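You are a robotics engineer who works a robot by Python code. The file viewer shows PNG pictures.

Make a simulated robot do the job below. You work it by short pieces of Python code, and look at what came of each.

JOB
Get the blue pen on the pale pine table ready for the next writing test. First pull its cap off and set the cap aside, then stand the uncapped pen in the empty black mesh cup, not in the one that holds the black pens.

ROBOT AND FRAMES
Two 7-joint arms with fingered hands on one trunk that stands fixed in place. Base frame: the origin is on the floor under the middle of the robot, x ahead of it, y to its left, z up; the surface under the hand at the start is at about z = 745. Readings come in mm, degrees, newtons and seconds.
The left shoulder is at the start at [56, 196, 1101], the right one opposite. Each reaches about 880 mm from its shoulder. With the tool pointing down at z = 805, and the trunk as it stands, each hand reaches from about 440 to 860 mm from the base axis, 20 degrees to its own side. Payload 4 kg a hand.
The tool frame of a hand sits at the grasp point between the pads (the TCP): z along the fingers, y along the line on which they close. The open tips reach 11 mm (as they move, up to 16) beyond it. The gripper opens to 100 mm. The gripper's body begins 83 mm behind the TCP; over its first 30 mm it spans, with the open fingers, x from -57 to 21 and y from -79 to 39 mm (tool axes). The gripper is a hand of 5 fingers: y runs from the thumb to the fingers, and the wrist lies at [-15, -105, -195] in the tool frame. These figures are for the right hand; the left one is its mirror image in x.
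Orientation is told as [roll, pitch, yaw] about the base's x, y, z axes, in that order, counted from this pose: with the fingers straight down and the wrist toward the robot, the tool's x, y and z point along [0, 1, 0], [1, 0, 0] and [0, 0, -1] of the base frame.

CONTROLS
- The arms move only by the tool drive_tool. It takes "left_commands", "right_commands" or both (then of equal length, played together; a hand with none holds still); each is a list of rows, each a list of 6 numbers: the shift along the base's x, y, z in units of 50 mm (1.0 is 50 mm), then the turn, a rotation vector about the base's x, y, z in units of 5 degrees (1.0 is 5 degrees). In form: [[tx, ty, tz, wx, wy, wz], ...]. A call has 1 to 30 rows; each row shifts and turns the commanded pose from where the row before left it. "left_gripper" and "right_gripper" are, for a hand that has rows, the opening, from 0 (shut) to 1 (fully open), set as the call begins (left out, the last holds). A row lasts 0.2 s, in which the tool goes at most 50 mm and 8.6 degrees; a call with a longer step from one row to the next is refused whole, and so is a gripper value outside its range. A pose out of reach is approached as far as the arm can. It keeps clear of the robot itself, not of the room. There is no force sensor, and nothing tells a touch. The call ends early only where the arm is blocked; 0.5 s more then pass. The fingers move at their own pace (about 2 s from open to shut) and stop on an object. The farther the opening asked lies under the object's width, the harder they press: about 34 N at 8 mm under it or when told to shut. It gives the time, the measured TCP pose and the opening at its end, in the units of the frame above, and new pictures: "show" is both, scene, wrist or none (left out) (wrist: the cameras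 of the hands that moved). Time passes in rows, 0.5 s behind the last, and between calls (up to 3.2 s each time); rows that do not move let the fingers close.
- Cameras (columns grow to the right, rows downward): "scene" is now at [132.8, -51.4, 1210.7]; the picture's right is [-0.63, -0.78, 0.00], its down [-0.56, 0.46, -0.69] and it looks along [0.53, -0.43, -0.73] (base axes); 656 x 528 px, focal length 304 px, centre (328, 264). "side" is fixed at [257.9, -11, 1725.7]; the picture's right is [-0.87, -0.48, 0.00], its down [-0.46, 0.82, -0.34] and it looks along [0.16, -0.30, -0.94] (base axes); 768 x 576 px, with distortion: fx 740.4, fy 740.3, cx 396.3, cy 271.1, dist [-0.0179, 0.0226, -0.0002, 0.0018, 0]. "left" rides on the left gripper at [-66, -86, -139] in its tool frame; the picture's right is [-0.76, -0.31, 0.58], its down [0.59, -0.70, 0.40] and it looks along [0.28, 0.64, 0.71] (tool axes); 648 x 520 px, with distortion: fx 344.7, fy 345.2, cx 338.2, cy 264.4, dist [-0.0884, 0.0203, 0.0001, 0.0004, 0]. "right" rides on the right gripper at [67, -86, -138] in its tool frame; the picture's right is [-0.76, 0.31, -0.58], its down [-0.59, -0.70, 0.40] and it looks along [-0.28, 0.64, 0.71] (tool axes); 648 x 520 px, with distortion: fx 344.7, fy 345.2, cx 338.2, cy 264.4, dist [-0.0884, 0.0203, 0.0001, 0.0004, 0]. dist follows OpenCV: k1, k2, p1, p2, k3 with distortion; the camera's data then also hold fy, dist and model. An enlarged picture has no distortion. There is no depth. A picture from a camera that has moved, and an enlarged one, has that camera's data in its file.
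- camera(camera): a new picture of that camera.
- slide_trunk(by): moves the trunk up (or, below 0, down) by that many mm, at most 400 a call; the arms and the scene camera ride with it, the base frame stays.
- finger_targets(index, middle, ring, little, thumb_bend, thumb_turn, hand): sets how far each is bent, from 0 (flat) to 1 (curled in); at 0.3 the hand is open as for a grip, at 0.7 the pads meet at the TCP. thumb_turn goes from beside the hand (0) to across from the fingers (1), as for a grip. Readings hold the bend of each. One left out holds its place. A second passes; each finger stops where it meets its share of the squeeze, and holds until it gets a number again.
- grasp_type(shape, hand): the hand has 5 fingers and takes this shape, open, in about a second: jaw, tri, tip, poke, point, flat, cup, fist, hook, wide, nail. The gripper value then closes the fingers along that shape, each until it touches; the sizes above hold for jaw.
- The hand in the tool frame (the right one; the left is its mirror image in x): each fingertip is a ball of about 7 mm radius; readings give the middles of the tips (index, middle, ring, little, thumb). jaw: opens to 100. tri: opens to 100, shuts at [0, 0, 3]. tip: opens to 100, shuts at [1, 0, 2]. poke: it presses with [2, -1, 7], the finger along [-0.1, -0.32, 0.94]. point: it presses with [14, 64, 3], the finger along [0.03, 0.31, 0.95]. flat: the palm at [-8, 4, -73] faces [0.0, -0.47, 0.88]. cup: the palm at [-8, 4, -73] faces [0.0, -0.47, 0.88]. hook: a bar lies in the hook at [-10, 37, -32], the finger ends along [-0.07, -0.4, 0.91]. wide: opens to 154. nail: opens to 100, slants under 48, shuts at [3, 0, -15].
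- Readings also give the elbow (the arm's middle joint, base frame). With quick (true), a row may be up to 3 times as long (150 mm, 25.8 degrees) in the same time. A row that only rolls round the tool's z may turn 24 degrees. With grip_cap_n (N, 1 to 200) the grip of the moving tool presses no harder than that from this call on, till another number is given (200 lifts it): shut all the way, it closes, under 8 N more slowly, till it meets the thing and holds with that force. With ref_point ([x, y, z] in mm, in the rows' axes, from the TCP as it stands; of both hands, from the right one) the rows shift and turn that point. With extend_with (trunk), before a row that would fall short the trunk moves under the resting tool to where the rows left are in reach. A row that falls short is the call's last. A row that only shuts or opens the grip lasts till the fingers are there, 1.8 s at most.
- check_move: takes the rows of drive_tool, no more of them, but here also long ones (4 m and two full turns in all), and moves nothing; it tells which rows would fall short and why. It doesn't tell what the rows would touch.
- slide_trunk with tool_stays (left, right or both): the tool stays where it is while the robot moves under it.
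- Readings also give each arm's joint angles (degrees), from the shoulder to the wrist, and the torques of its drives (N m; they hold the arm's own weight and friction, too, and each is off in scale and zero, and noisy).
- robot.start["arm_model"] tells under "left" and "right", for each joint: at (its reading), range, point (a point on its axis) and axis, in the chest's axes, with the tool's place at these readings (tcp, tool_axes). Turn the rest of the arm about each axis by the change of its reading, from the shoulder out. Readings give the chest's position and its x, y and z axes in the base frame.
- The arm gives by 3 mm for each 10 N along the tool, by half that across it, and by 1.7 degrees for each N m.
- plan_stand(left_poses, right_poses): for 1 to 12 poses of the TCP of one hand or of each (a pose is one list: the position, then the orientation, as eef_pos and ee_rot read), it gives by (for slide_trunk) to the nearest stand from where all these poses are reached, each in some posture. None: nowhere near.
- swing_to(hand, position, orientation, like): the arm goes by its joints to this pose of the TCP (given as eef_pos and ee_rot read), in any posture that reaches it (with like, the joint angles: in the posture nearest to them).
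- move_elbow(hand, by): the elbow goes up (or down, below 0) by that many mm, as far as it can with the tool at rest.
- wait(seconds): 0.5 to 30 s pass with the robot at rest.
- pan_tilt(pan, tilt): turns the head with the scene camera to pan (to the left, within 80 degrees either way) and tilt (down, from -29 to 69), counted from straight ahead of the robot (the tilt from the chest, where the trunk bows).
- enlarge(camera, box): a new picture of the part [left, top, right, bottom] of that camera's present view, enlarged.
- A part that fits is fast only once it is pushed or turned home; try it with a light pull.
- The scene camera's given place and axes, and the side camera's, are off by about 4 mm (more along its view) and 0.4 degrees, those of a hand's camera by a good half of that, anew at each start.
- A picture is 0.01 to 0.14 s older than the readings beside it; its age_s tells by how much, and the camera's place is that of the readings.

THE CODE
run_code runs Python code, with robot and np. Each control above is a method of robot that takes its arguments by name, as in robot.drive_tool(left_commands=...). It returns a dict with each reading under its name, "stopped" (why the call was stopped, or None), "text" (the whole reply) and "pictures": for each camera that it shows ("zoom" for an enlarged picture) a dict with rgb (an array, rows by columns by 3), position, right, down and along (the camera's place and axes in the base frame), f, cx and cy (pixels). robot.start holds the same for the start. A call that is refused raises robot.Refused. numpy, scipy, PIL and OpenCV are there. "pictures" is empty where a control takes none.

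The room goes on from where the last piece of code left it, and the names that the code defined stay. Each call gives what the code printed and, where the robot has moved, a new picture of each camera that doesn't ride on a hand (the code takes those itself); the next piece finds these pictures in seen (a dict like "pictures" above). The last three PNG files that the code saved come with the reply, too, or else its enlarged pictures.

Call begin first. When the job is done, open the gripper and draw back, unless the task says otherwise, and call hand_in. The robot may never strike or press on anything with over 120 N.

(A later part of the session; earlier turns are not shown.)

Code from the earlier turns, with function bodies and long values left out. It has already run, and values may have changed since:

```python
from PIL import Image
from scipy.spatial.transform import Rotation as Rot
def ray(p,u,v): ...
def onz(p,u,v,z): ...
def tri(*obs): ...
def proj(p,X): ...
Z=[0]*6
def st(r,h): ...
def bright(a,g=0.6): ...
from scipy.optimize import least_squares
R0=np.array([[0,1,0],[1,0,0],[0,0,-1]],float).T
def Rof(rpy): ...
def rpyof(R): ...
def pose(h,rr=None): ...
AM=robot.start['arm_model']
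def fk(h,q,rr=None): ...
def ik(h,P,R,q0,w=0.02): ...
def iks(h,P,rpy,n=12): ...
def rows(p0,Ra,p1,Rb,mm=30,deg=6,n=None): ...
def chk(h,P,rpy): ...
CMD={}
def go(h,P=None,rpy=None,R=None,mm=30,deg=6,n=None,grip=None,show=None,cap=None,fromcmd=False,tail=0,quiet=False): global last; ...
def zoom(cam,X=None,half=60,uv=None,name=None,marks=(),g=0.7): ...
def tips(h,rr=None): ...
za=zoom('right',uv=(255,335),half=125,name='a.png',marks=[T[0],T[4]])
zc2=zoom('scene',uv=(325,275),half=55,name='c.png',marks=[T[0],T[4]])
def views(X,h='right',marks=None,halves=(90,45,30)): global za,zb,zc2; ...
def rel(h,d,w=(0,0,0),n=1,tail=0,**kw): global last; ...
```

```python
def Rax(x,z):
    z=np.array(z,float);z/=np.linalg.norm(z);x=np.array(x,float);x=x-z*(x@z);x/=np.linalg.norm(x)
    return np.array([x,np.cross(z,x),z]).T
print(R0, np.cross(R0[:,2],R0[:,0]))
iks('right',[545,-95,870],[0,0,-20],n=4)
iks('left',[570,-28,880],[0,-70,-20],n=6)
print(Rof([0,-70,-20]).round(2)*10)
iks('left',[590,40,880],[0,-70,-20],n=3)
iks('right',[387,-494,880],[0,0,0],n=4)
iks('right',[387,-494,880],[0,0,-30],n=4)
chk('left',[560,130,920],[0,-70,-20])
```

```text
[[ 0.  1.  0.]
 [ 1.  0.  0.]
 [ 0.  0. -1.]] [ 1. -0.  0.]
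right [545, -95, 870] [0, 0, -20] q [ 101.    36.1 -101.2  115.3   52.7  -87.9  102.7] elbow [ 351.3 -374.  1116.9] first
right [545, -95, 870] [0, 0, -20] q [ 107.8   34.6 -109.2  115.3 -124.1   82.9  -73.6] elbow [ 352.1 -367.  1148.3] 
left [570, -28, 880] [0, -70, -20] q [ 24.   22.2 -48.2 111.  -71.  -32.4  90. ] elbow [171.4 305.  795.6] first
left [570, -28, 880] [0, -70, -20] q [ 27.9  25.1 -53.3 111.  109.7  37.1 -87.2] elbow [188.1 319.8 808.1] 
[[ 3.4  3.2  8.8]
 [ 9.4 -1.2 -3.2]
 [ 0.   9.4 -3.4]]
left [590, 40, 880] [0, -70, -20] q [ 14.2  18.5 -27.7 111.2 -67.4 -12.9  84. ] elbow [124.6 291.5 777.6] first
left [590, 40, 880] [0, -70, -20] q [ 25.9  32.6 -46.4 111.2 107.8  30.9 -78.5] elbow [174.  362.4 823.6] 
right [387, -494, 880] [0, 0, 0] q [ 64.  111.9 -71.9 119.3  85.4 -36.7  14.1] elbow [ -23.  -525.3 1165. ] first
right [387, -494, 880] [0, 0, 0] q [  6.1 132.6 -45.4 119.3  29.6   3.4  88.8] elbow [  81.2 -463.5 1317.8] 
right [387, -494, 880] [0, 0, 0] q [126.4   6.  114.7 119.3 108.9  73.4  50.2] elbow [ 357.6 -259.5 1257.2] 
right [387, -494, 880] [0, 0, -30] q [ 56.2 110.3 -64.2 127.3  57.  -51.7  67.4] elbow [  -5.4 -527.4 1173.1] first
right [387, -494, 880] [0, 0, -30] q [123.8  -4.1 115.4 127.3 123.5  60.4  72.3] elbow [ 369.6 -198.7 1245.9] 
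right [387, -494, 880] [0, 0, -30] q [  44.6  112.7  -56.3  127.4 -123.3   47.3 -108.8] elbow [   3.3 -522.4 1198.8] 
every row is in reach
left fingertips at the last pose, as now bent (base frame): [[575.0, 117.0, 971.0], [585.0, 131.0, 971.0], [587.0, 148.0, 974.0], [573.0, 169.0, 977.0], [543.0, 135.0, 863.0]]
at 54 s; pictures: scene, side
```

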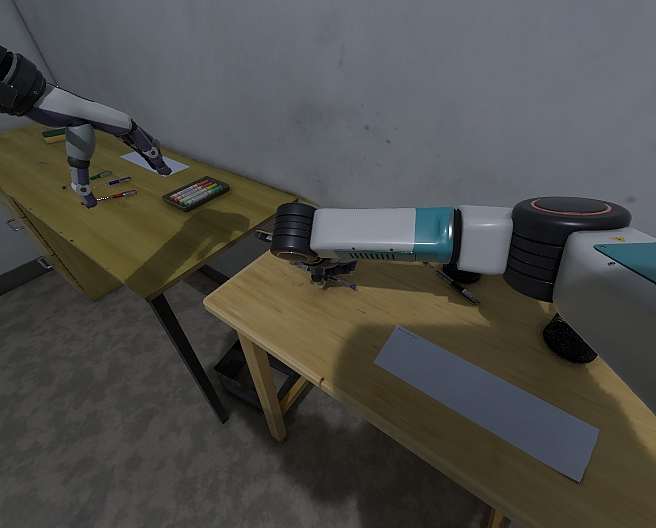

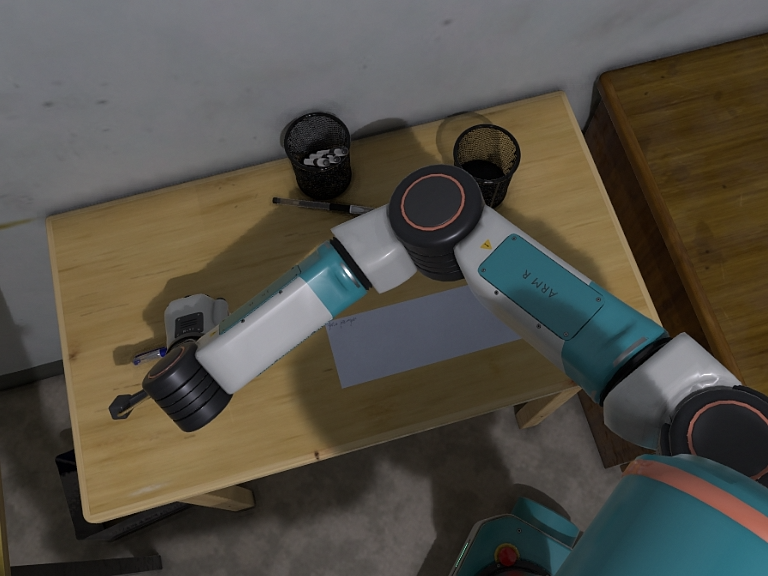

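```python
last=robot.grasp_type(shape='tri',hand='left')
go('left',[590,120,920],[0,-70,-20],grip=0.35,cap=200)
print(last['right_opening'],last['right_fingertips'])
p,R=pose('right')
go('right',p+[0,0,40],R=R,mm=8)
go('right',[550,-100,870],[0,0,-20],mm=8,deg=2,tail=1)
p,R=pose('right')
views(p+R@[30,0,-10],halves=(170,110,60))
```

```text
left t 59.0 pos [589.4, 118.7, 920.1] rot [0.6, -69.6, -20.8] open 33.6 stopped None
   tips [[-9.6, 23.8, 3.1], [9.0, 23.8, 3.7], [24.3, -17.2, -41.0], [32.4, -16.1, -49.4], [-0.1, -24.9, 2.9]] bend [0.56, 0.56, 0.94, 0.96, 0.56, 1.0]
   q [10.7, 19.8, -11.8, 117.5, 16.8, -8.7, 5.1] elbow [107.9, 304.8, 779.1]
2.9 [[5.4, 7.1, -15.5], [-8.9, -14.6, -45.4], [-22.9, -18.9, -52.3], [-32.2, -16.0, -59.9], [2.8, -9.9, -14.9]]
right t 60.3 pos [609.3, -97.7, 793.9] rot [0.3, -0.3, -44.7] open 2.9 stopped None
   tips [[5.4, 7.1, -15.5], [-8.9, -14.6, -45.4], [-22.9, -18.9, -52.3], [-32.2, -16.0, -59.9], [2.8, -9.9, -14.9]] bend [0.77, 1.0, 1.0, 1.0, 0.47, 1.0]
   q [84.0, 24.7, -90.8, 91.2, 43.3, -97.9, 111.3] elbow [375.8, -313.0, 1030.5]
right t 63.6 pos [549.3, -100.9, 870.0] rot [0.1, 0.1, -20.2] open 0.1 stopped None
   tips [[4.6, 5.2, -16.8], [-8.9, -14.6, -45.4], [-22.7, -19.0, -52.8], [-32.2, -17.7, -61.8], [3.3, -6.7, -15.7]] bend [0.79, 1.0, 1.0, 1.0, 0.97, 1.0]
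   q [90.8, 37.5, -88.7, 114.8, 47.7, -94.3, 96.1] elbow [344.2, -381.0, 1070.7]
at 64 s; pictures: scene, side, a.png, b.png, c.png
```

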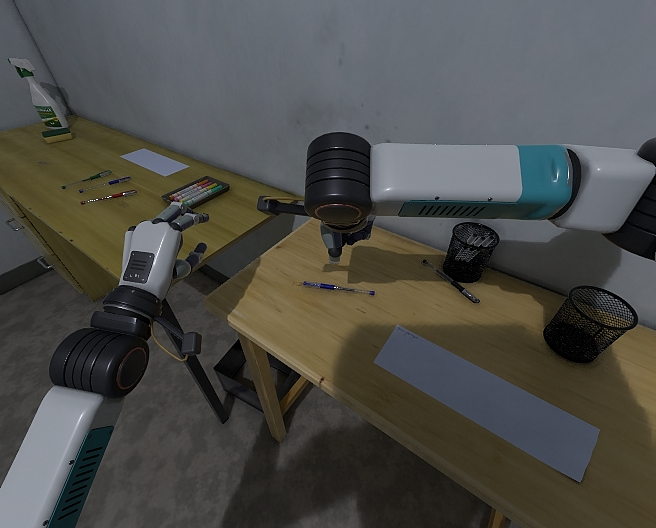

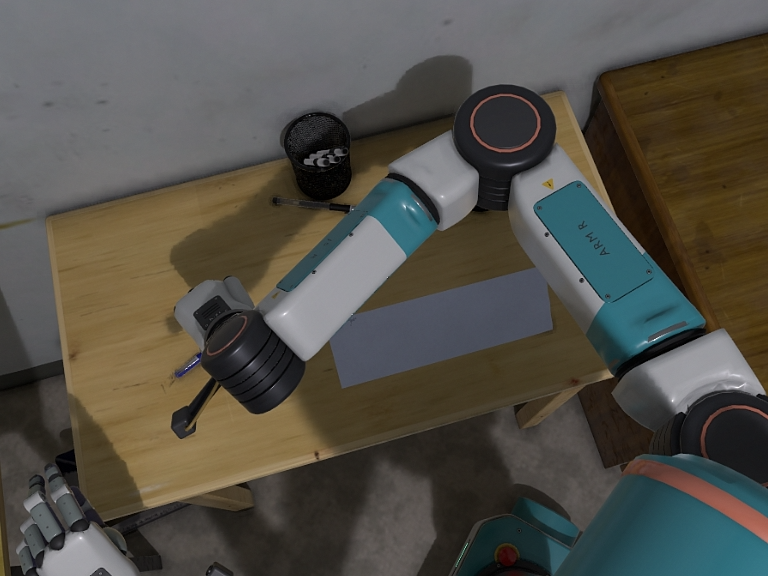

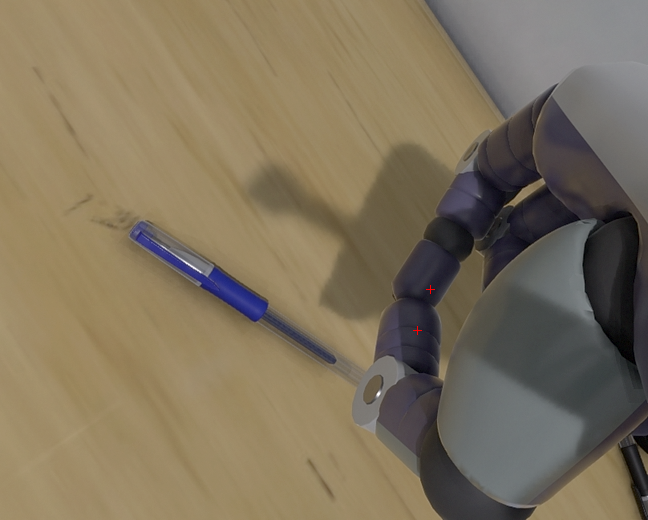

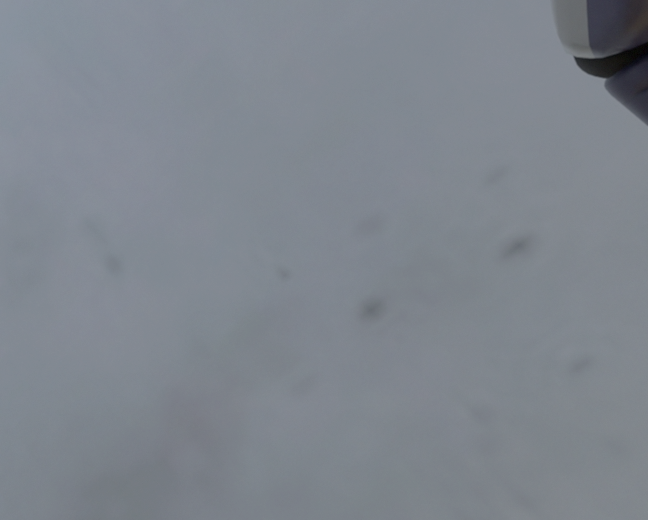

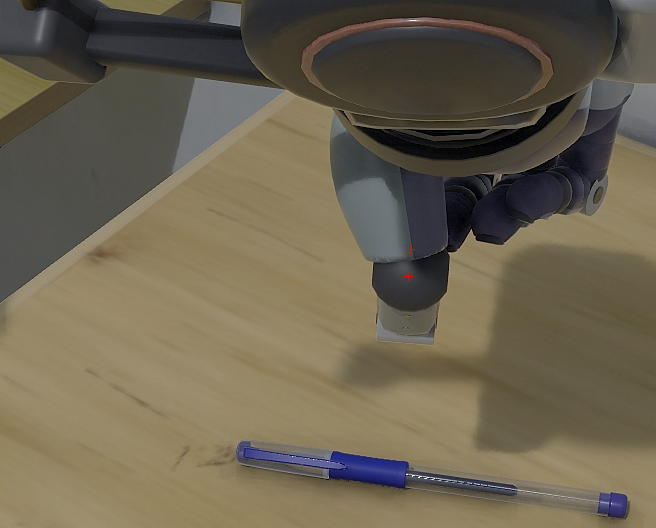

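```python
print(last['text'])
for n,a,c in [('captip',(135,227),(237,452)),('capmouth',(208,276),(331,465)),('gripend',(261,310),(408,475)),('ink',(336,360),(517,490))]:
    print(n,tri((za,*a),(zc2,*c)),onz(za,*a,750),onz(zc2,*c,750))
print('end',onz(zc2,630,507,750))
za=zoom('right',onz(za,220,285,750),half=60,name='a.png')
zc2=zoom('scene',onz(zc2,408,475,750),half=55,name='c.png')
```

```text
t: 63.6
left_eef_pos: [589.4, 118.8, 920.0]
left_ee_rot: [0.6, -69.7, -20.7]
left_opening: 33.6
left_shape: tri
left_bend: [0.56, 0.56, 0.94, 0.96, 0.56, 1.0]
left_fingertips: [[-9.6, 23.8, 3.1], [9.0, 23.8, 3.7], [24.3, -17.2, -41.0], [32.4, -16.1, -49.4], [-0.1, -24.9, 2.9]]
left_joint angles: [10.8, 19.8, -11.7, 117.6, 16.8, -8.9, 5.1]
left_joint torques: [8.44, 5.19, 3.2, 6.03, -0.06, 0.91, 0.15]
left_elbow: [108.3, 308.2, 779.5]
right_eef_pos: [549.3, -100.9, 870.0]
right_ee_rot: [0.1, 0.1, -20.2]
right_opening: 0.1
right_shape: nail
right_bend: [0.79, 1.0, 1.0, 1.0, 0.97, 1.0]
right_fingertips: [[4.6, 5.2, -16.8], [-8.9, -14.6, -45.4], [-22.7, -19.0, -52.8], [-32.2, -17.7, -61.8], [3.3, -6.7, -15.7]]
right_joint angles: [90.8, 37.5, -88.7, 114.8, 47.7, -94.3, 96.1]
right_joint torques: [14.89, -0.23, 5.85, 0.76, -0.58, 0.01, 0.06]
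right_elbow: [344.2, -381.0, 1070.7]
right joints allow a turn about the tool's z of: [90.0, -240.0]
trunk travel left (down, up): [-300.0, 447.0]
chest position: [38.3, -0.4, 1101.9]
chest axes: [[0.9925, -0.0001, -0.1225], [0.0001, 1.0, 0.0], [0.1225, 0.0, 0.9925]]
head pan, tilt: [-10.0, 42.1]
captip (array([618.8, -43.8, 741.8]), [1.1, 1.1]) [615.1 -43.8 750. ] [610.4 -42.2 750. ]
capmouth (array([605.7, -79.2, 741.4]), [0.7, 0.7]) [602.2 -77.7 750. ] [597.1 -77.3 750. ]
gripend (array([ 597.6, -108.1,  738.3]), [0.0, 0.0]) [ 593.  -103.9  750. ] [ 586.7 -105.7  750. ]
ink (array([ 581.2, -148.5,  739.8]), [0.5, 0.5]) [ 578.  -143.8  750. ] [ 571.7 -145.3  750. ]
end [ 555.7 -185.2  750. ]
at 64 s; pictures: a.png, c.png
```

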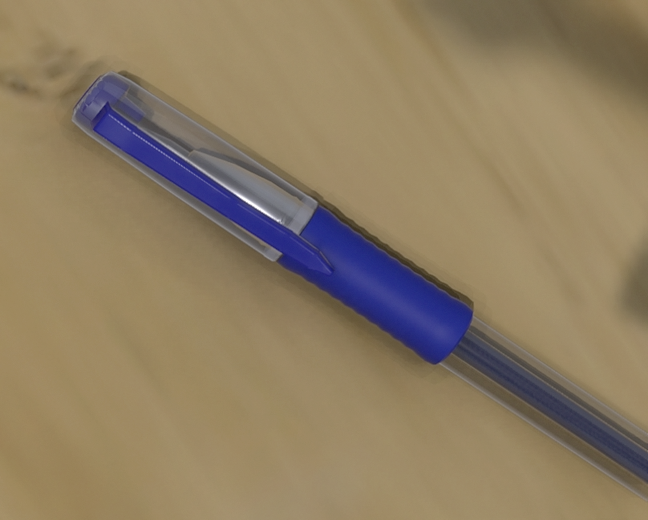

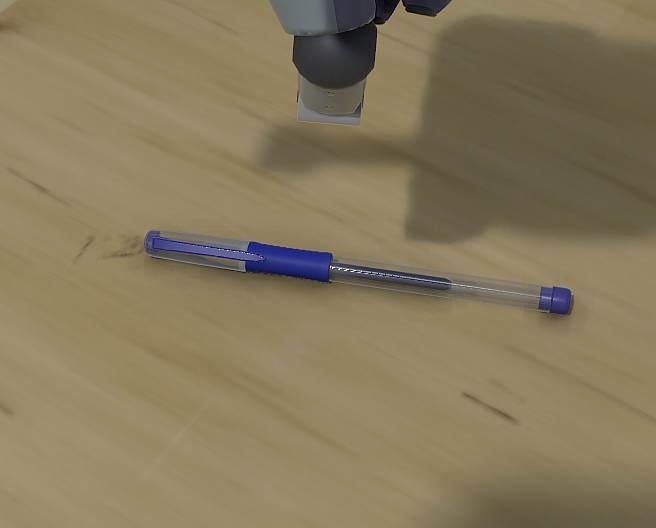

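```python
def closetest(**kw):
    a=robot.drive_tool(right_commands=[Z],right_gripper=0.4)
    a=robot.drive_tool(right_commands=[Z])
    b=robot.drive_tool(right_commands=[[0,0,0.01,0,0,0]],right_gripper=0,**kw)
    print(kw,a['right_opening'],b['right_opening'],round(b['t']-a['t'],2))
closetest()
closetest(grip_cap_n=200)
closetest(grip_cap_n=5)
last=robot.drive_tool(right_commands=[Z],right_gripper=0.3)
```

```text
{} 40.2 0.0 2.3
{'grip_cap_n': 200} 39.9 0.0 2.1
{'grip_cap_n': 5} 39.5 0.2 2.1
at 76 s; pictures: scene, side
```

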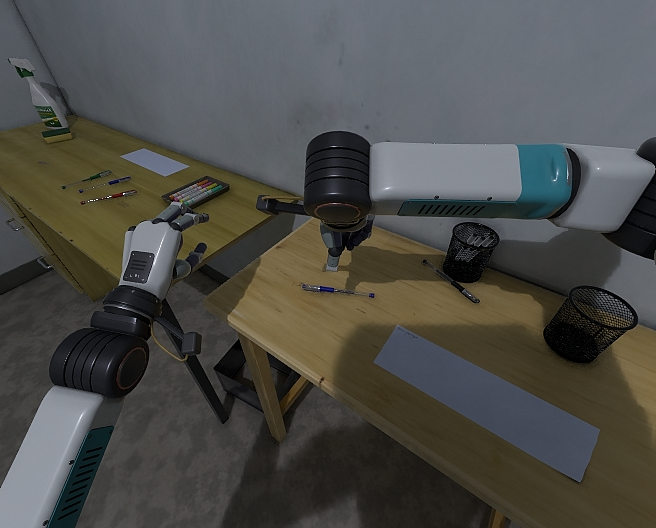

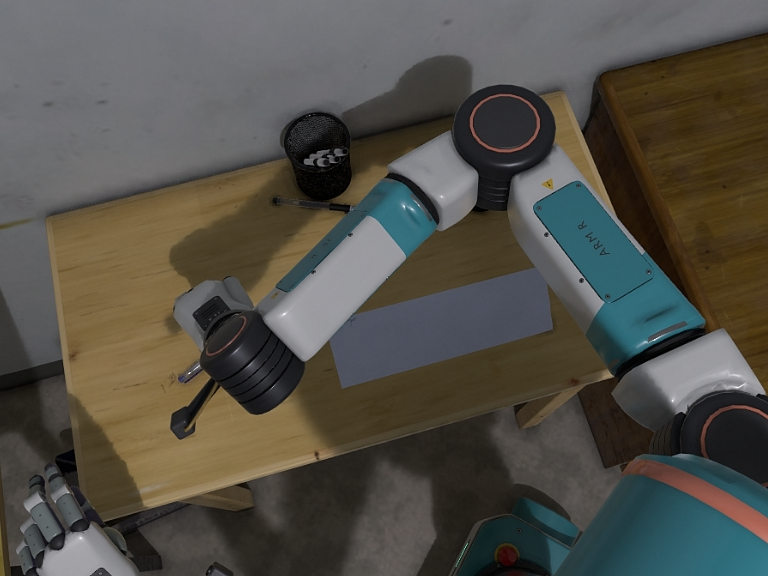

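```python
za=zoom('right',[590,-100,750],half=130,name='a.png')
iks('right',[560,-165,850],[0,-60,-20],n=4)
iks('right',[490,-270,890],[0,-60,-20],n=2)
iks('left',[590,-100,738],[0,0,-20],n=2)
iks('left',[590,-100,850],[0,0,-20],n=2)
for ph in (30,0,-20,-45):
    zz=[np.cos(np.radians(ph)),np.sin(np.radians(ph)),0]
    iks('right',[387,-494,885],rpyof(Rax([0,0,-1],zz)).round(1),n=4)
chk('right',[490,-270,910],[0,-60,-20])
```

```text
right [560, -165, 850] [0, -60, -20] q [ 11.   19.3 -32.8 118.8 -66.6 -59.8  70.5] elbow [ 106.1 -294.3  773. ] first
right [490, -270, 890] [0, -60, -20] q [ -7.2  28.2 -12.3 137.1 -54.6 -51.5  65.7] elbow [  11.3 -352.6  796.3] first
left [590, -100, 738] [0, 0, -20] q [ 69.3  12.1 -80.5  84.5  32.8 -67.5  56. ] elbow [362.7 238.7 945.1] first
left [590, -100, 850] [0, 0, -20] q [ 87.3  14.3 -86.7  91.2  48.6 -71.5  61.5] elbow [ 393.3  251.2 1044. ] first
right [387, -494, 885] [-90.   0. 120.] q [ -30.2  103.7  -26.4   72.9 -146.9  -99.8  126.6] elbow [ 120.4 -533.1 1137.4] first
right [387, -494, 885] [-90.   0. 120.] q [   1.2   44.    44.3   72.9  129.1 -110.7 -168.8] elbow [  55.9 -450.2  866.8] 
right [387, -494, 885] [-90.   0. 120.] q [-25.2  65.5  27.8  72.9 -18.9  94.5 -12.2] elbow [  11.5 -514.6  976.1] 
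right [387, -494, 885] [-90.   0.  90.] q [   1.8  109.9  -64.1  100.5 -121.6  -78.5  108.6] elbow [  79.1 -528.5 1189. ] first
right [387, -494, 885] [-90.   0.  90.] q [-21.3  33.5  52.1 100.5 -50.7  71.7  13.6] elbow [ -55.6 -405.7  850.7] 
right [387, -494, 885] [-90.   0.  70.] q [  16.2  111.1  -76.5  116.2 -101.2  -67.9   90.7] elbow [  49.4 -527.3 1195.4] first
right [387, -494, 885] [-90.   0.  70.] q [150.7  58.4 129.1 116.2  92.3  91.5 -91.2] elbow [ 167.6 -501.1 1217.2] 
right [387, -494, 885] [-90.   0.  70.] q [ -66.    51.9   47.1  116.2 -160.3  -28.8  132.9] elbow [-122.  -480.3 1023.4] 
right [387, -494, 885] [-90.   0.  45.] q [ 24.3 107.1 -79.5 131.2 -67.7 -70.3  60.5] elbow [  41.6 -533.3 1170.2] first
right [387, -494, 885] [-90.   0.  45.] q [ 154.2   62.1  135.6  131.1  119.    90.7 -109.6] elbow [ 152.8 -509.6 1207.4] 
right [387, -494, 885] [-90.   0.  45.] q [  22.   107.2  -77.8  131.1  112.4   71.  -119.2] elbow [  45.  -533.1 1171.8] 
every row is in reach
right fingertips at the last pose, as now bent (base frame): [[489.0, -268.0, 936.0], [455.0, -266.0, 916.0], [440.0, -278.0, 916.0], [431.0, -284.0, 920.0], [468.0, -261.0, 897.0]]
at 76 s; pictures: scene, side, a.png
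```

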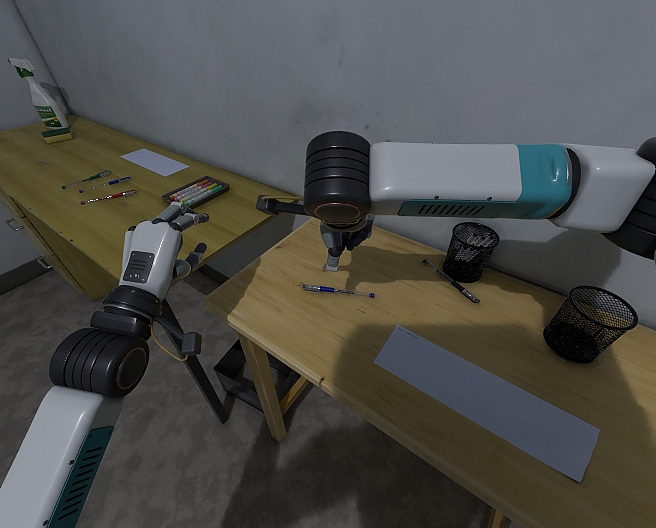

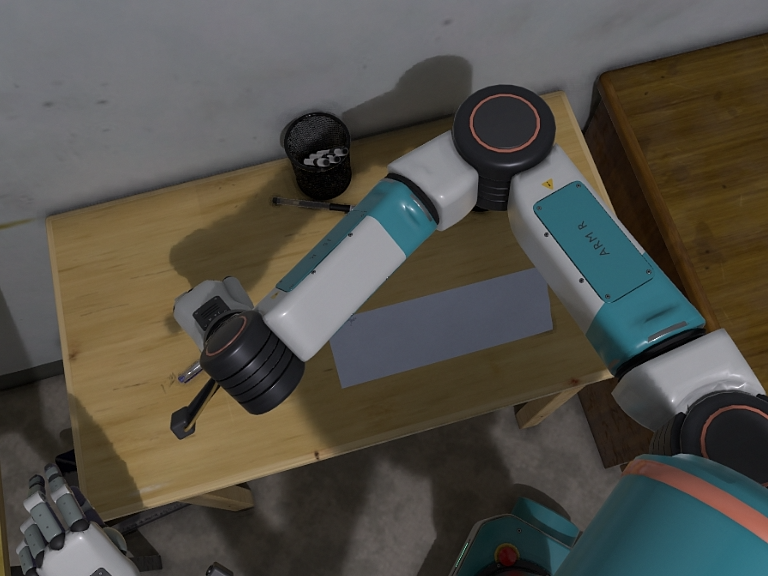

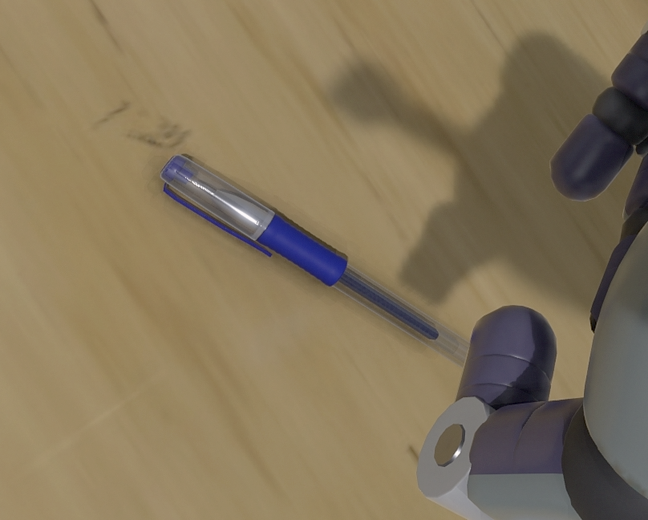

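```python
for n,a in [('captip',(168,166)),('capmouth',(267,227)),('gripend',(339,273)),('ink',(437,336))]:
    print(n,onz(za,*a,750))
def ike(h,P,R,q0,ez):
    rg=np.array(AM[h]['range'])
    def f(q):
        p,Rq,pts=fk(h,q)
        return np.r_[p-P,200*Rot.from_matrix(Rq@R.T).as_rotvec(),0.2*(pts[3][2]-ez)]
    s=least_squares(f,np.clip(q0,rg[:,0]+1,rg[:,1]-1),bounds=(rg[:,0],rg[:,1]))
    pts=fk(h,s.x)[2]
    print(ez,'err %.1f'%np.linalg.norm(s.fun[:6]),'q',s.x,'elbow',pts[3],'wrist',pts[5]);return s.x
for P,rp in (([555,-170,860],[0,-60,-20]),([555,-170,860],[0,-45,-20]),([520,-270,900],[0,-60,-20])):
    q=np.array([11,19,-33,119,-66,-60,70.]);print(P,rp)
    for ez in (820,880,940,1000,1060): q=ike('right',np.array(P,float),Rof(rp),q,ez)
```

```text
captip [605.1 -41.  750. ]
capmouth [593.4 -75.2 750. ]
gripend [ 583.7 -102.1  750. ]
ink [ 569.4 -141.4  750. ]
[555, -170, 860] [0, -60, -20]
820 err 0.0 q [ 23.9  33.7 -50.  121.1 -59.1 -77.4  78.3] elbow [ 163.  -367.6  820. ] wrist [ 341.7 -108.4  866.4]
880 err 0.0 q [ 42.1  41.8 -71.9 121.1 -51.4 -91.9  88.4] elbow [ 223.5 -403.5  880. ] wrist [ 341.7 -108.4  866.4]
940 err 0.0 q [  61.1   43.5  -94.1  121.2  -42.6 -103.    98.7] elbow [ 275.  -410.7  940. ] wrist [ 341.7 -108.4  866.4]
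1000 err 0.0 q [  78.8   40.1 -114.7  121.2  -31.9 -111.8  110.8] elbow [ 319.9 -396.4 1000. ] wrist [ 341.7 -108.4  866.4]
1060 err 3.4 q [  88.9   36.2 -126.6  121.5  -23.4 -115.   120.2] elbow [ 343.6 -379.4 1040.9] wrist [ 342.4 -111.9  868.7]
[555, -170, 860] [0, -45, -20]
820 err 0.0 q [ 26.   31.5 -43.7 126.5 -38.7 -82.8  65.2] elbow [ 177.5 -357.8  820. ] wrist [ 350.3 -111.6  923.5]
880 err 0.0 q [ 41.6  41.  -62.3 126.5 -32.1 -92.6  78.8] elbow [ 226.2 -401.3  880. ] wrist [ 350.3 -111.6  923.5]
940 err 0.0 q [ 58.7  45.1 -81.9 126.5 -24.8 -99.4  91.3] elbow [ 267.3 -418.3  940. ] wrist [ 350.3 -111.6  923.5]
1000 err 0.0 q [  76.2   44.7 -101.6  126.5  -16.7 -104.1  103.9] elbow [ 303.  -416.8 1000. ] wrist [ 350.4 -111.6  923.5]
1060 err 0.0 q [  91.9   40.4 -119.5  126.5   -7.5 -106.8  117.3] elbow [ 333.8 -398.5 1060. ] wrist [ 350.4 -111.5  923.5]
[520, -270, 900] [0, -60, -20]
820 err 0.0 q [  2.8  37.6 -20.3 133.9 -51.2 -60.8  70.7] elbow [  65.6 -397.3  820. ] wrist [ 306.7 -208.4  906.4]
880 err 0.0 q [ 14.1  52.3 -37.1 133.9 -49.8 -74.6  82.9] elbow [ 109.3 -456.6  880. ] wrist [ 306.7 -208.4  906.4]
940 err 0.0 q [ 33.7  61.7 -61.  133.9 -46.4 -85.9  93.1] elbow [ 154.5 -485.8  940. ] wrist [ 306.7 -208.4  906.4]
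1000 err 0.0 q [ 62.8  64.6 -94.1 133.9 -41.4 -95.8 103.4] elbow [ 200.8 -493.5 1000. ] wrist [ 306.7 -208.4  906.4]
1060 err 0.0 q [  90.4   59.9 -125.8  133.9  -34.4 -104.8  115. ] elbow [ 248.  -480.8 1060. ] wrist [ 306.7 -208.4  906.4]
at 76 s; pictures: none, as the robot has not moved
```

```python
def steps(h,P,rpy=None,R=None,k=4,emin=930,eup=990,**kw):
    global last
    p0,Ra=pose(h);Rb=Rof(rpy) if R is None else R;w=Rot.from_matrix(Rb@Ra.T).as_rotvec()
    for i in range(1,k+1):
        go(h,p0+(np.array(P)-p0)*i/k,R=Rot.from_rotvec(w*i/k).as_matrix()@Ra,quiet=True,**kw)
        e=last[h+'_elbow']
        print(h,last[h+'_eef_pos'],last[h+'_ee_rot'],'op',last[h+'_opening'],'q',last[h+'_joint angles'],'elbow',e,last['stopped'])
        if last['stopped'] or np.linalg.norm(pose(h)[0]-CMD[h][0])>8: print('SHORT',last['text'][-600:]);return False
        if e[2]<emin:
            last=robot.move_elbow(hand=h,by=float(eup-e[2]));print('  elbow ->',last[h+'_elbow'])
    return True
last=robot.grasp_type(shape='tri',hand='right')
ok=steps('right',[510,-270,920],[0,-55,-19.5],k=4,grip=0.3)
```

```text
right [538.4, -142.6, 883.5] [0.0, -13.9, -20.0] op 45.0 q [91.7, 44.4, -93.9, 126.6, 32.6, -97.3, 101.0] elbow [322.2, -418.4, 1073.0] None
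right [530.4, -184.6, 894.7] [0.2, -27.4, -20.0] op 31.4 q [90.5, 51.2, -100.0, 134.3, 14.2, -99.2, 103.6] elbow [293.4, -444.0, 1074.4] None
right [521.8, -228.7, 906.8] [-0.2, -41.1, -19.5] op 31.3 q [89.8, 58.9, -108.0, 139.2, -6.5, -99.6, 105.1] elbow [257.3, -472.4, 1066.1] None
right [506.9, -270.2, 920.6] [-0.3, -54.9, -19.2] op 31.3 q [86.0, 66.1, -113.8, 140.2, -29.3, -99.3, 107.0] elbow [213.7, -500.1, 1056.4] None
at 83 s; pictures: scene, side
```

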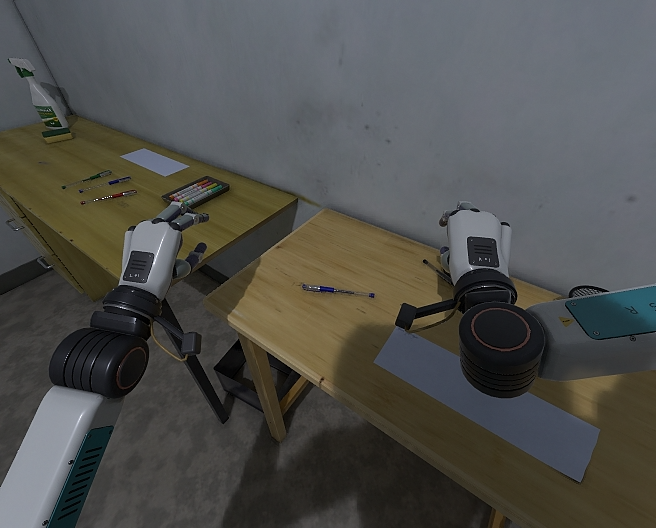

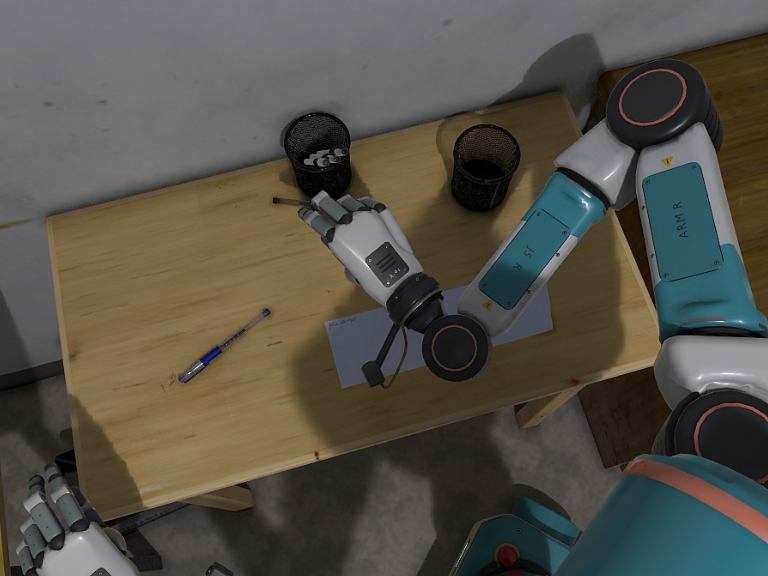

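```python
if ok:
    last=robot.grasp_type(shape='nail',hand='left')
    ok=steps('left',[590,20,900],[0,0,-19.5],k=3,emin=0,grip=0.23)
    if ok: ok=steps('left',[587,-93,800],[0,0,-19.5],k=2,emin=900,eup=950)
    T=tips('left')
    zb=zoom('left',[587,-95,765],half=150,name='b.png',marks=[T[0],T[4]])
    zc2=zoom('scene',[587,-95,765],half=55,name='c.png',marks=[T[0],T[4]])
    st(last,'left')
```

```text
left [590.4, 87.0, 912.6] [0.0, -46.7, -19.7] op 35.6 q [20.0, 15.2, -14.2, 124.5, 13.8, -48.1, 7.6] elbow [160.0, 277.5, 780.7] None
left [591.2, 52.0, 906.9] [0.1, -23.3, -19.7] op 23.0 q [37.1, 13.1, -22.7, 119.4, 15.3, -80.8, 14.4] elbow [250.9, 262.2, 819.0] None
left [589.1, 19.5, 900.1] [-0.1, 0.1, -19.6] op 23.0 q [55.8, 12.8, -34.7, 103.9, 28.2, -99.6, 24.6] elbow [330.8, 255.4, 896.7] None
left [586.2, -38.6, 849.5] [-0.1, 0.0, -19.6] op 23.0 q [56.7, 11.4, -46.8, 98.8, 26.1, -91.2, 33.3] elbow [329.2, 244.3, 897.7] None
  elbow -> [353.2, 284.4, 949.8]
left [585.9, -92.3, 800.3] [-0.1, 0.0, -19.7] op 23.0 q [65.1, 11.3, -66.0, 90.5, 30.5, -79.5, 47.5] elbow [354.0, 236.2, 929.1] None
left t 90.7 pos [585.9, -92.3, 800.3] rot [-0.1, 0.0, -19.7] open 23.0 stopped None
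   tips [[-2.1, 19.1, -14.0], [9.2, -11.5, -32.7], [24.3, -17.2, -41.0], [32.4, -16.1, -49.4], [-1.7, -18.9, -15.0]] bend [0.72, 0.91, 0.94, 0.96, 0.48, 1.0]
at 91 s; pictures: scene, side, b.png, c.png
```

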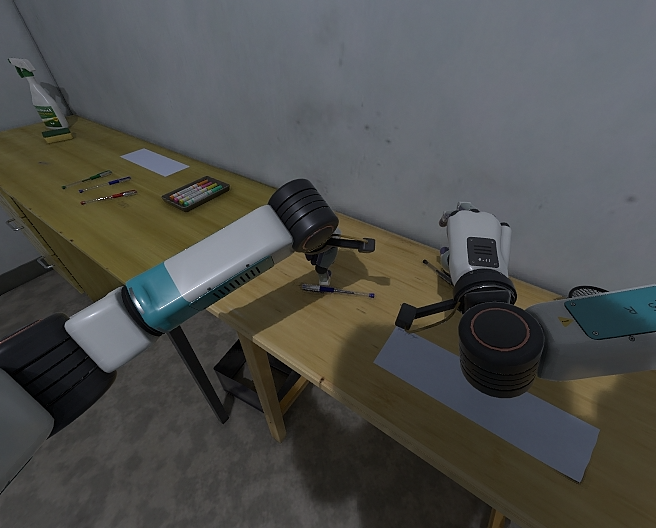

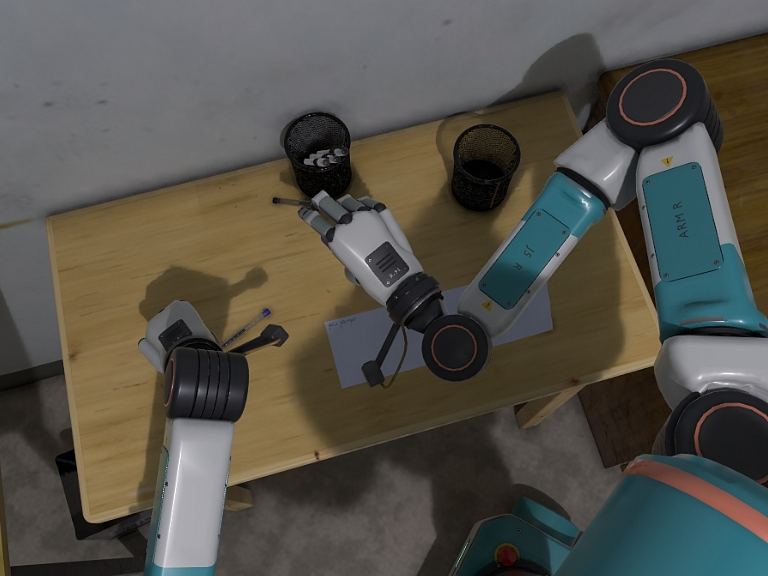

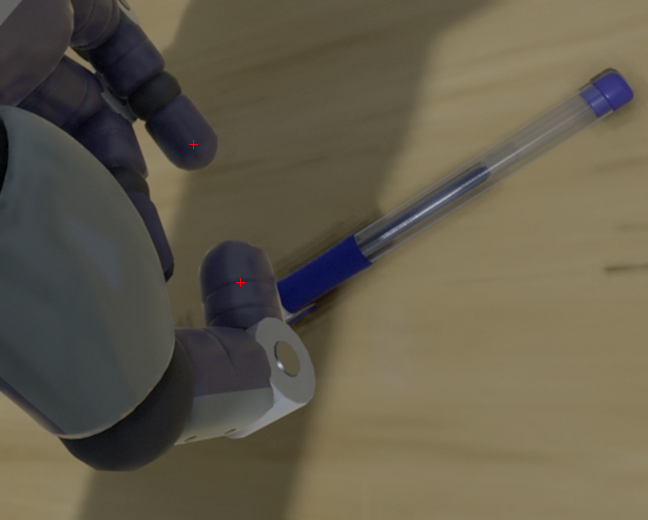

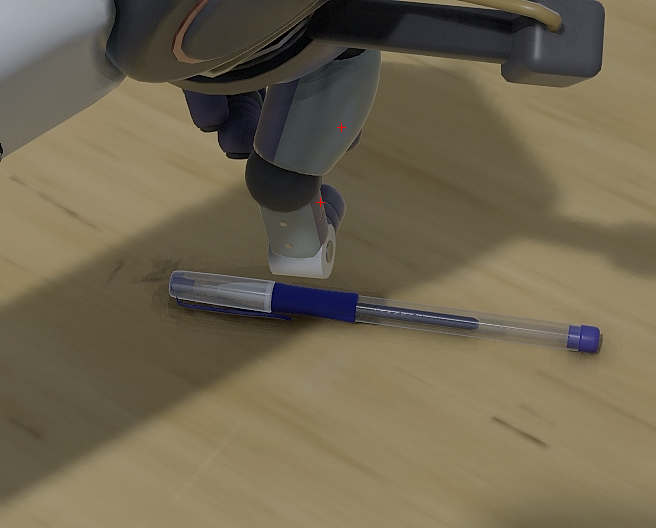

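```python
p,R=pose('left')
A=onz(zb,363+2,250+3,750);B=onz(zb,627+2,85+3,749.5);print(A,B,R.T@(A-p),R.T@(B-p))
a=(A-B);a[2]=0;a/=np.linalg.norm(a);yaw=np.degrees(np.arctan2(a[1],a[0]))-90;print(yaw)
G=A+a*8.5
Rl=Rof([0,0,yaw]);tgt=G-Rl@[-2,0,0];print(G,tgt)
go('left',[tgt[0],tgt[1],765],R=Rl,mm=12)
go('left',[tgt[0],tgt[1],745],R=Rl,mm=7)
T=tips('left')
zb=zoom('left',G,half=100,name='b.png',marks=[T[0],T[4]])
zc2=zoom('scene',G,half=55,name='c.png',marks=[T[0],T[4]])
print(last['left_joint torques'])
```

```text
[ 583.8 -101.5  750. ] [ 555.4 -178.7  749.5] [-9.2  1.1 50.3] [-91.5   0.5  51. ]
-20.17408280273024
[586.8 -93.5 750. ] [587.5 -91.6 750. ]
left t 91.6 pos [590.8, -92.3, 762.6] rot [-0.2, 0.0, -19.7] open 23.0 stopped None
   tips [[-2.1, 19.1, -14.0], [9.2, -11.5, -32.7], [24.3, -17.2, -41.0], [32.4, -16.1, -49.4], [-1.7, -18.9, -15.0]] bend [0.72, 0.91, 0.94, 0.96, 0.48, 1.0]
   q [62.2, 11.1, -67.2, 87.5, 28.0, -75.1, 47.1] elbow [343.4, 231.2, 917.5]
left t 92.7 pos [586.6, -91.3, 746.7] rot [-0.4, 0.2, -20.1] open 23.0 stopped None
   tips [[-2.1, 19.1, -14.0], [9.2, -11.5, -32.7], [24.3, -17.2, -41.0], [32.4, -16.1, -49.4], [-1.7, -18.9, -15.0]] bend [0.72, 0.91, 0.94, 0.96, 0.48, 1.0]
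   q [60.7, 11.4, -67.8, 87.0, 26.9, -73.3, 47.0] elbow [340.8, 234.4, 907.5]
[17.19, -0.34, 6.49, 3.91, -0.51, 0.43, 0.12]
at 93 s; pictures: scene, side, b.png, c.png
```

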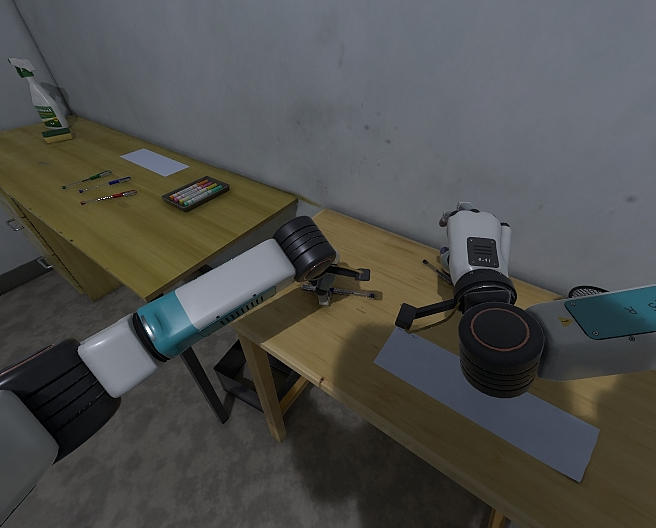

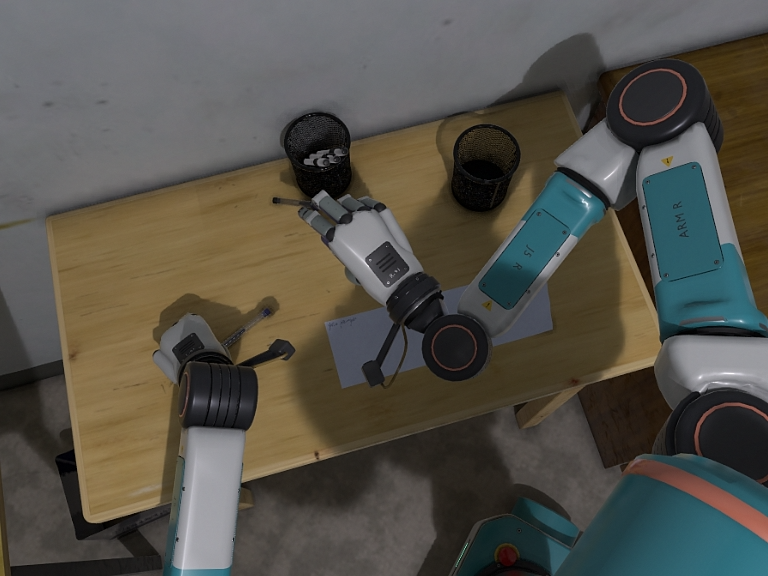

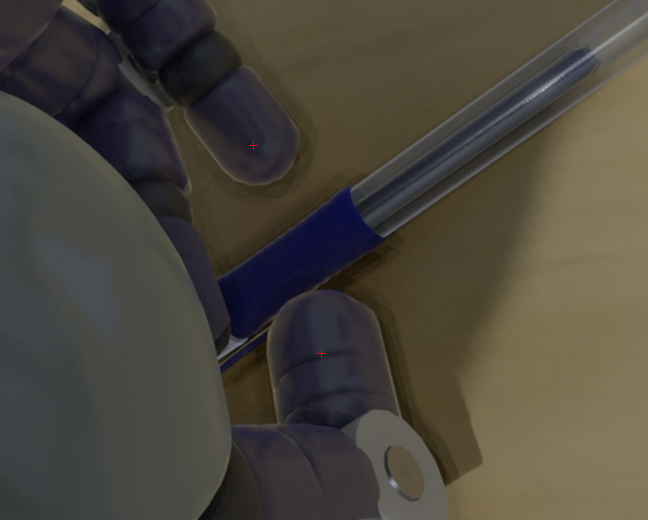

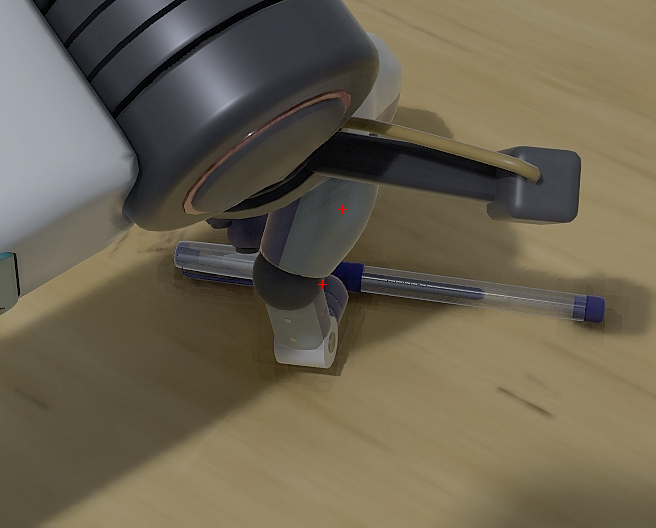

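```python
p,R=pose('left')
print(R.T@(onz(zb,366+3,214+5,750)-p),R.T@(onz(zb,590+3,57+5,750)-p))
rel('left',[0,0,-4],n=2)
for i in range(4):
    rel('left',[0,0,-1.5])
T=tips('left')
zb=zoom('left',G,half=70,name='b.png',marks=[T[0],T[4]])
```

```text
[-11.1   2.   -3.2] [-52.8   1.9  -2.9]
left [586.9, -91.3, 743.5] [-0.4, 0.2, -20.1] op 23.0 tq [16.3, 0.0, 6.3, 4.23, -0.63, 0.46, 0.13] tips [-2.1, 19.1, -14.0] [-1.7, -18.9, -15.0] None
left [586.5, -90.9, 742.4] [-0.3, 0.2, -20.1] op 23.0 tq [16.41, -1.58, 6.37, 3.92, -0.62, 0.39, 0.14] tips [-2.1, 19.1, -14.0] [-1.7, -18.9, -15.0] None
left [587.0, -92.1, 740.4] [-0.3, 0.2, -20.1] op 23.0 tq [16.71, -0.88, 6.53, 3.88, -0.64, 0.44, 0.1] tips [-2.1, 19.1, -14.0] [-1.7, -18.9, -15.0] None
left [587.4, -92.2, 739.9] [-0.4, 0.1, -20.1] op 23.0 tq [14.8, -0.83, 5.83, 3.93, -0.41, 0.33, 0.05] tips [-2.6, 18.1, -14.2] [-1.7, -18.9, -15.0] None
left [587.9, -91.9, 738.8] [-0.2, -0.1, -20.1] op 23.4 tq [13.77, -0.14, 5.22, 3.7, -0.17, 0.14, 0.07] tips [-3.0, 19.1, -15.0] [-1.7, -18.9, -15.0] None
at 95 s; pictures: scene, side, b.png
```

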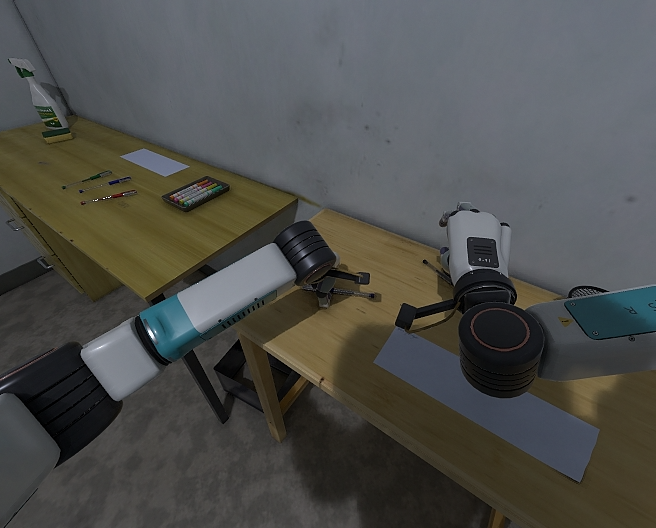

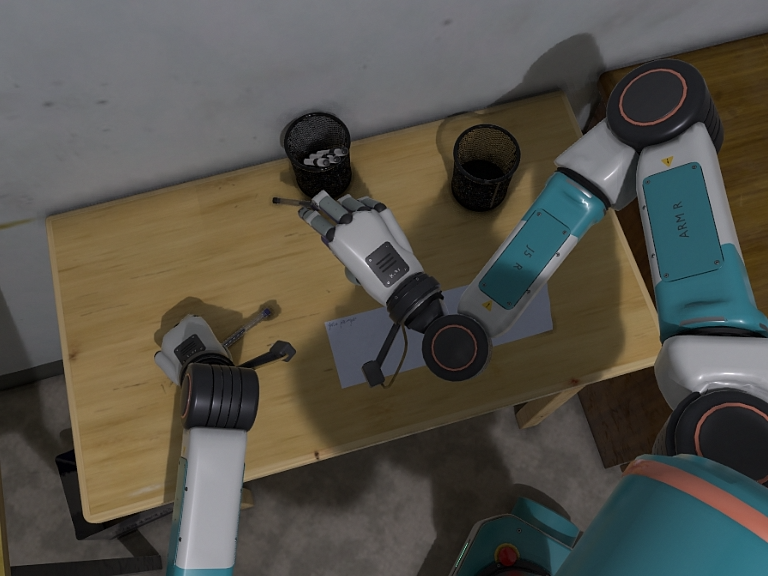

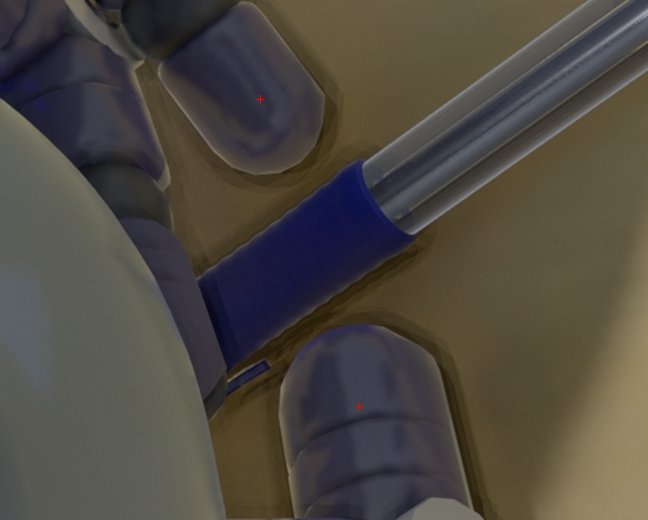

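```python
rel('left',[0,0,0],tail=5,left_gripper=0,grip_cap_n=5)
def lz(name=None,box=(240,200,480,392)):
    z=robot.enlarge(camera='left',box=list(box))['pictures']['zoom'];z['im']=bright(z['rgb'],0.6)
    if name: Image.fromarray(z['im']).save(name)
    return z
i0=lz()
rel('left',[0,0,10],n=2,tail=1)
i1=lz()
last=robot.wait(seconds=15);st(last,'left')
i2=lz()
zc2=zoom('scene',G,half=55)
Image.fromarray(np.vstack([np.hstack([i0['im'],i1['im']]),np.hstack([i2['im'],zc2['im'][:520,:648]])])).save('a.png')
```

```text
left [586.6, -91.4, 737.2] [-0.2, 0.0, -20.2] op 4.8 tq [15.16, 0.35, 5.68, 3.82, -0.35, 0.18, 0.06] tips [-4.0, 9.4, -16.7] [-2.6, -10.9, -15.4] None
left [585.8, -91.7, 745.0] [-0.1, 0.1, -20.2] op 4.5 tq [17.44, 0.31, 6.33, 4.35, -0.53, 0.28, 0.06] tips [-4.0, 9.4, -16.7] [-2.6, -10.9, -15.4] None
left t 113.4 pos [586.0, -91.7, 745.3] rot [-0.1, 0.1, -20.2] open 4.6 stopped None
   tips [[-4.4, 9.2, -14.4], [7.3, -15.7, -45.4], [23.1, -19.2, -52.8], [31.2, -17.3, -61.2], [-1.7, -11.0, -14.9]] bend [0.77, 1.0, 1.0, 1.0, 0.47, 1.0]
at 113 s; pictures: scene, side, a.png
```

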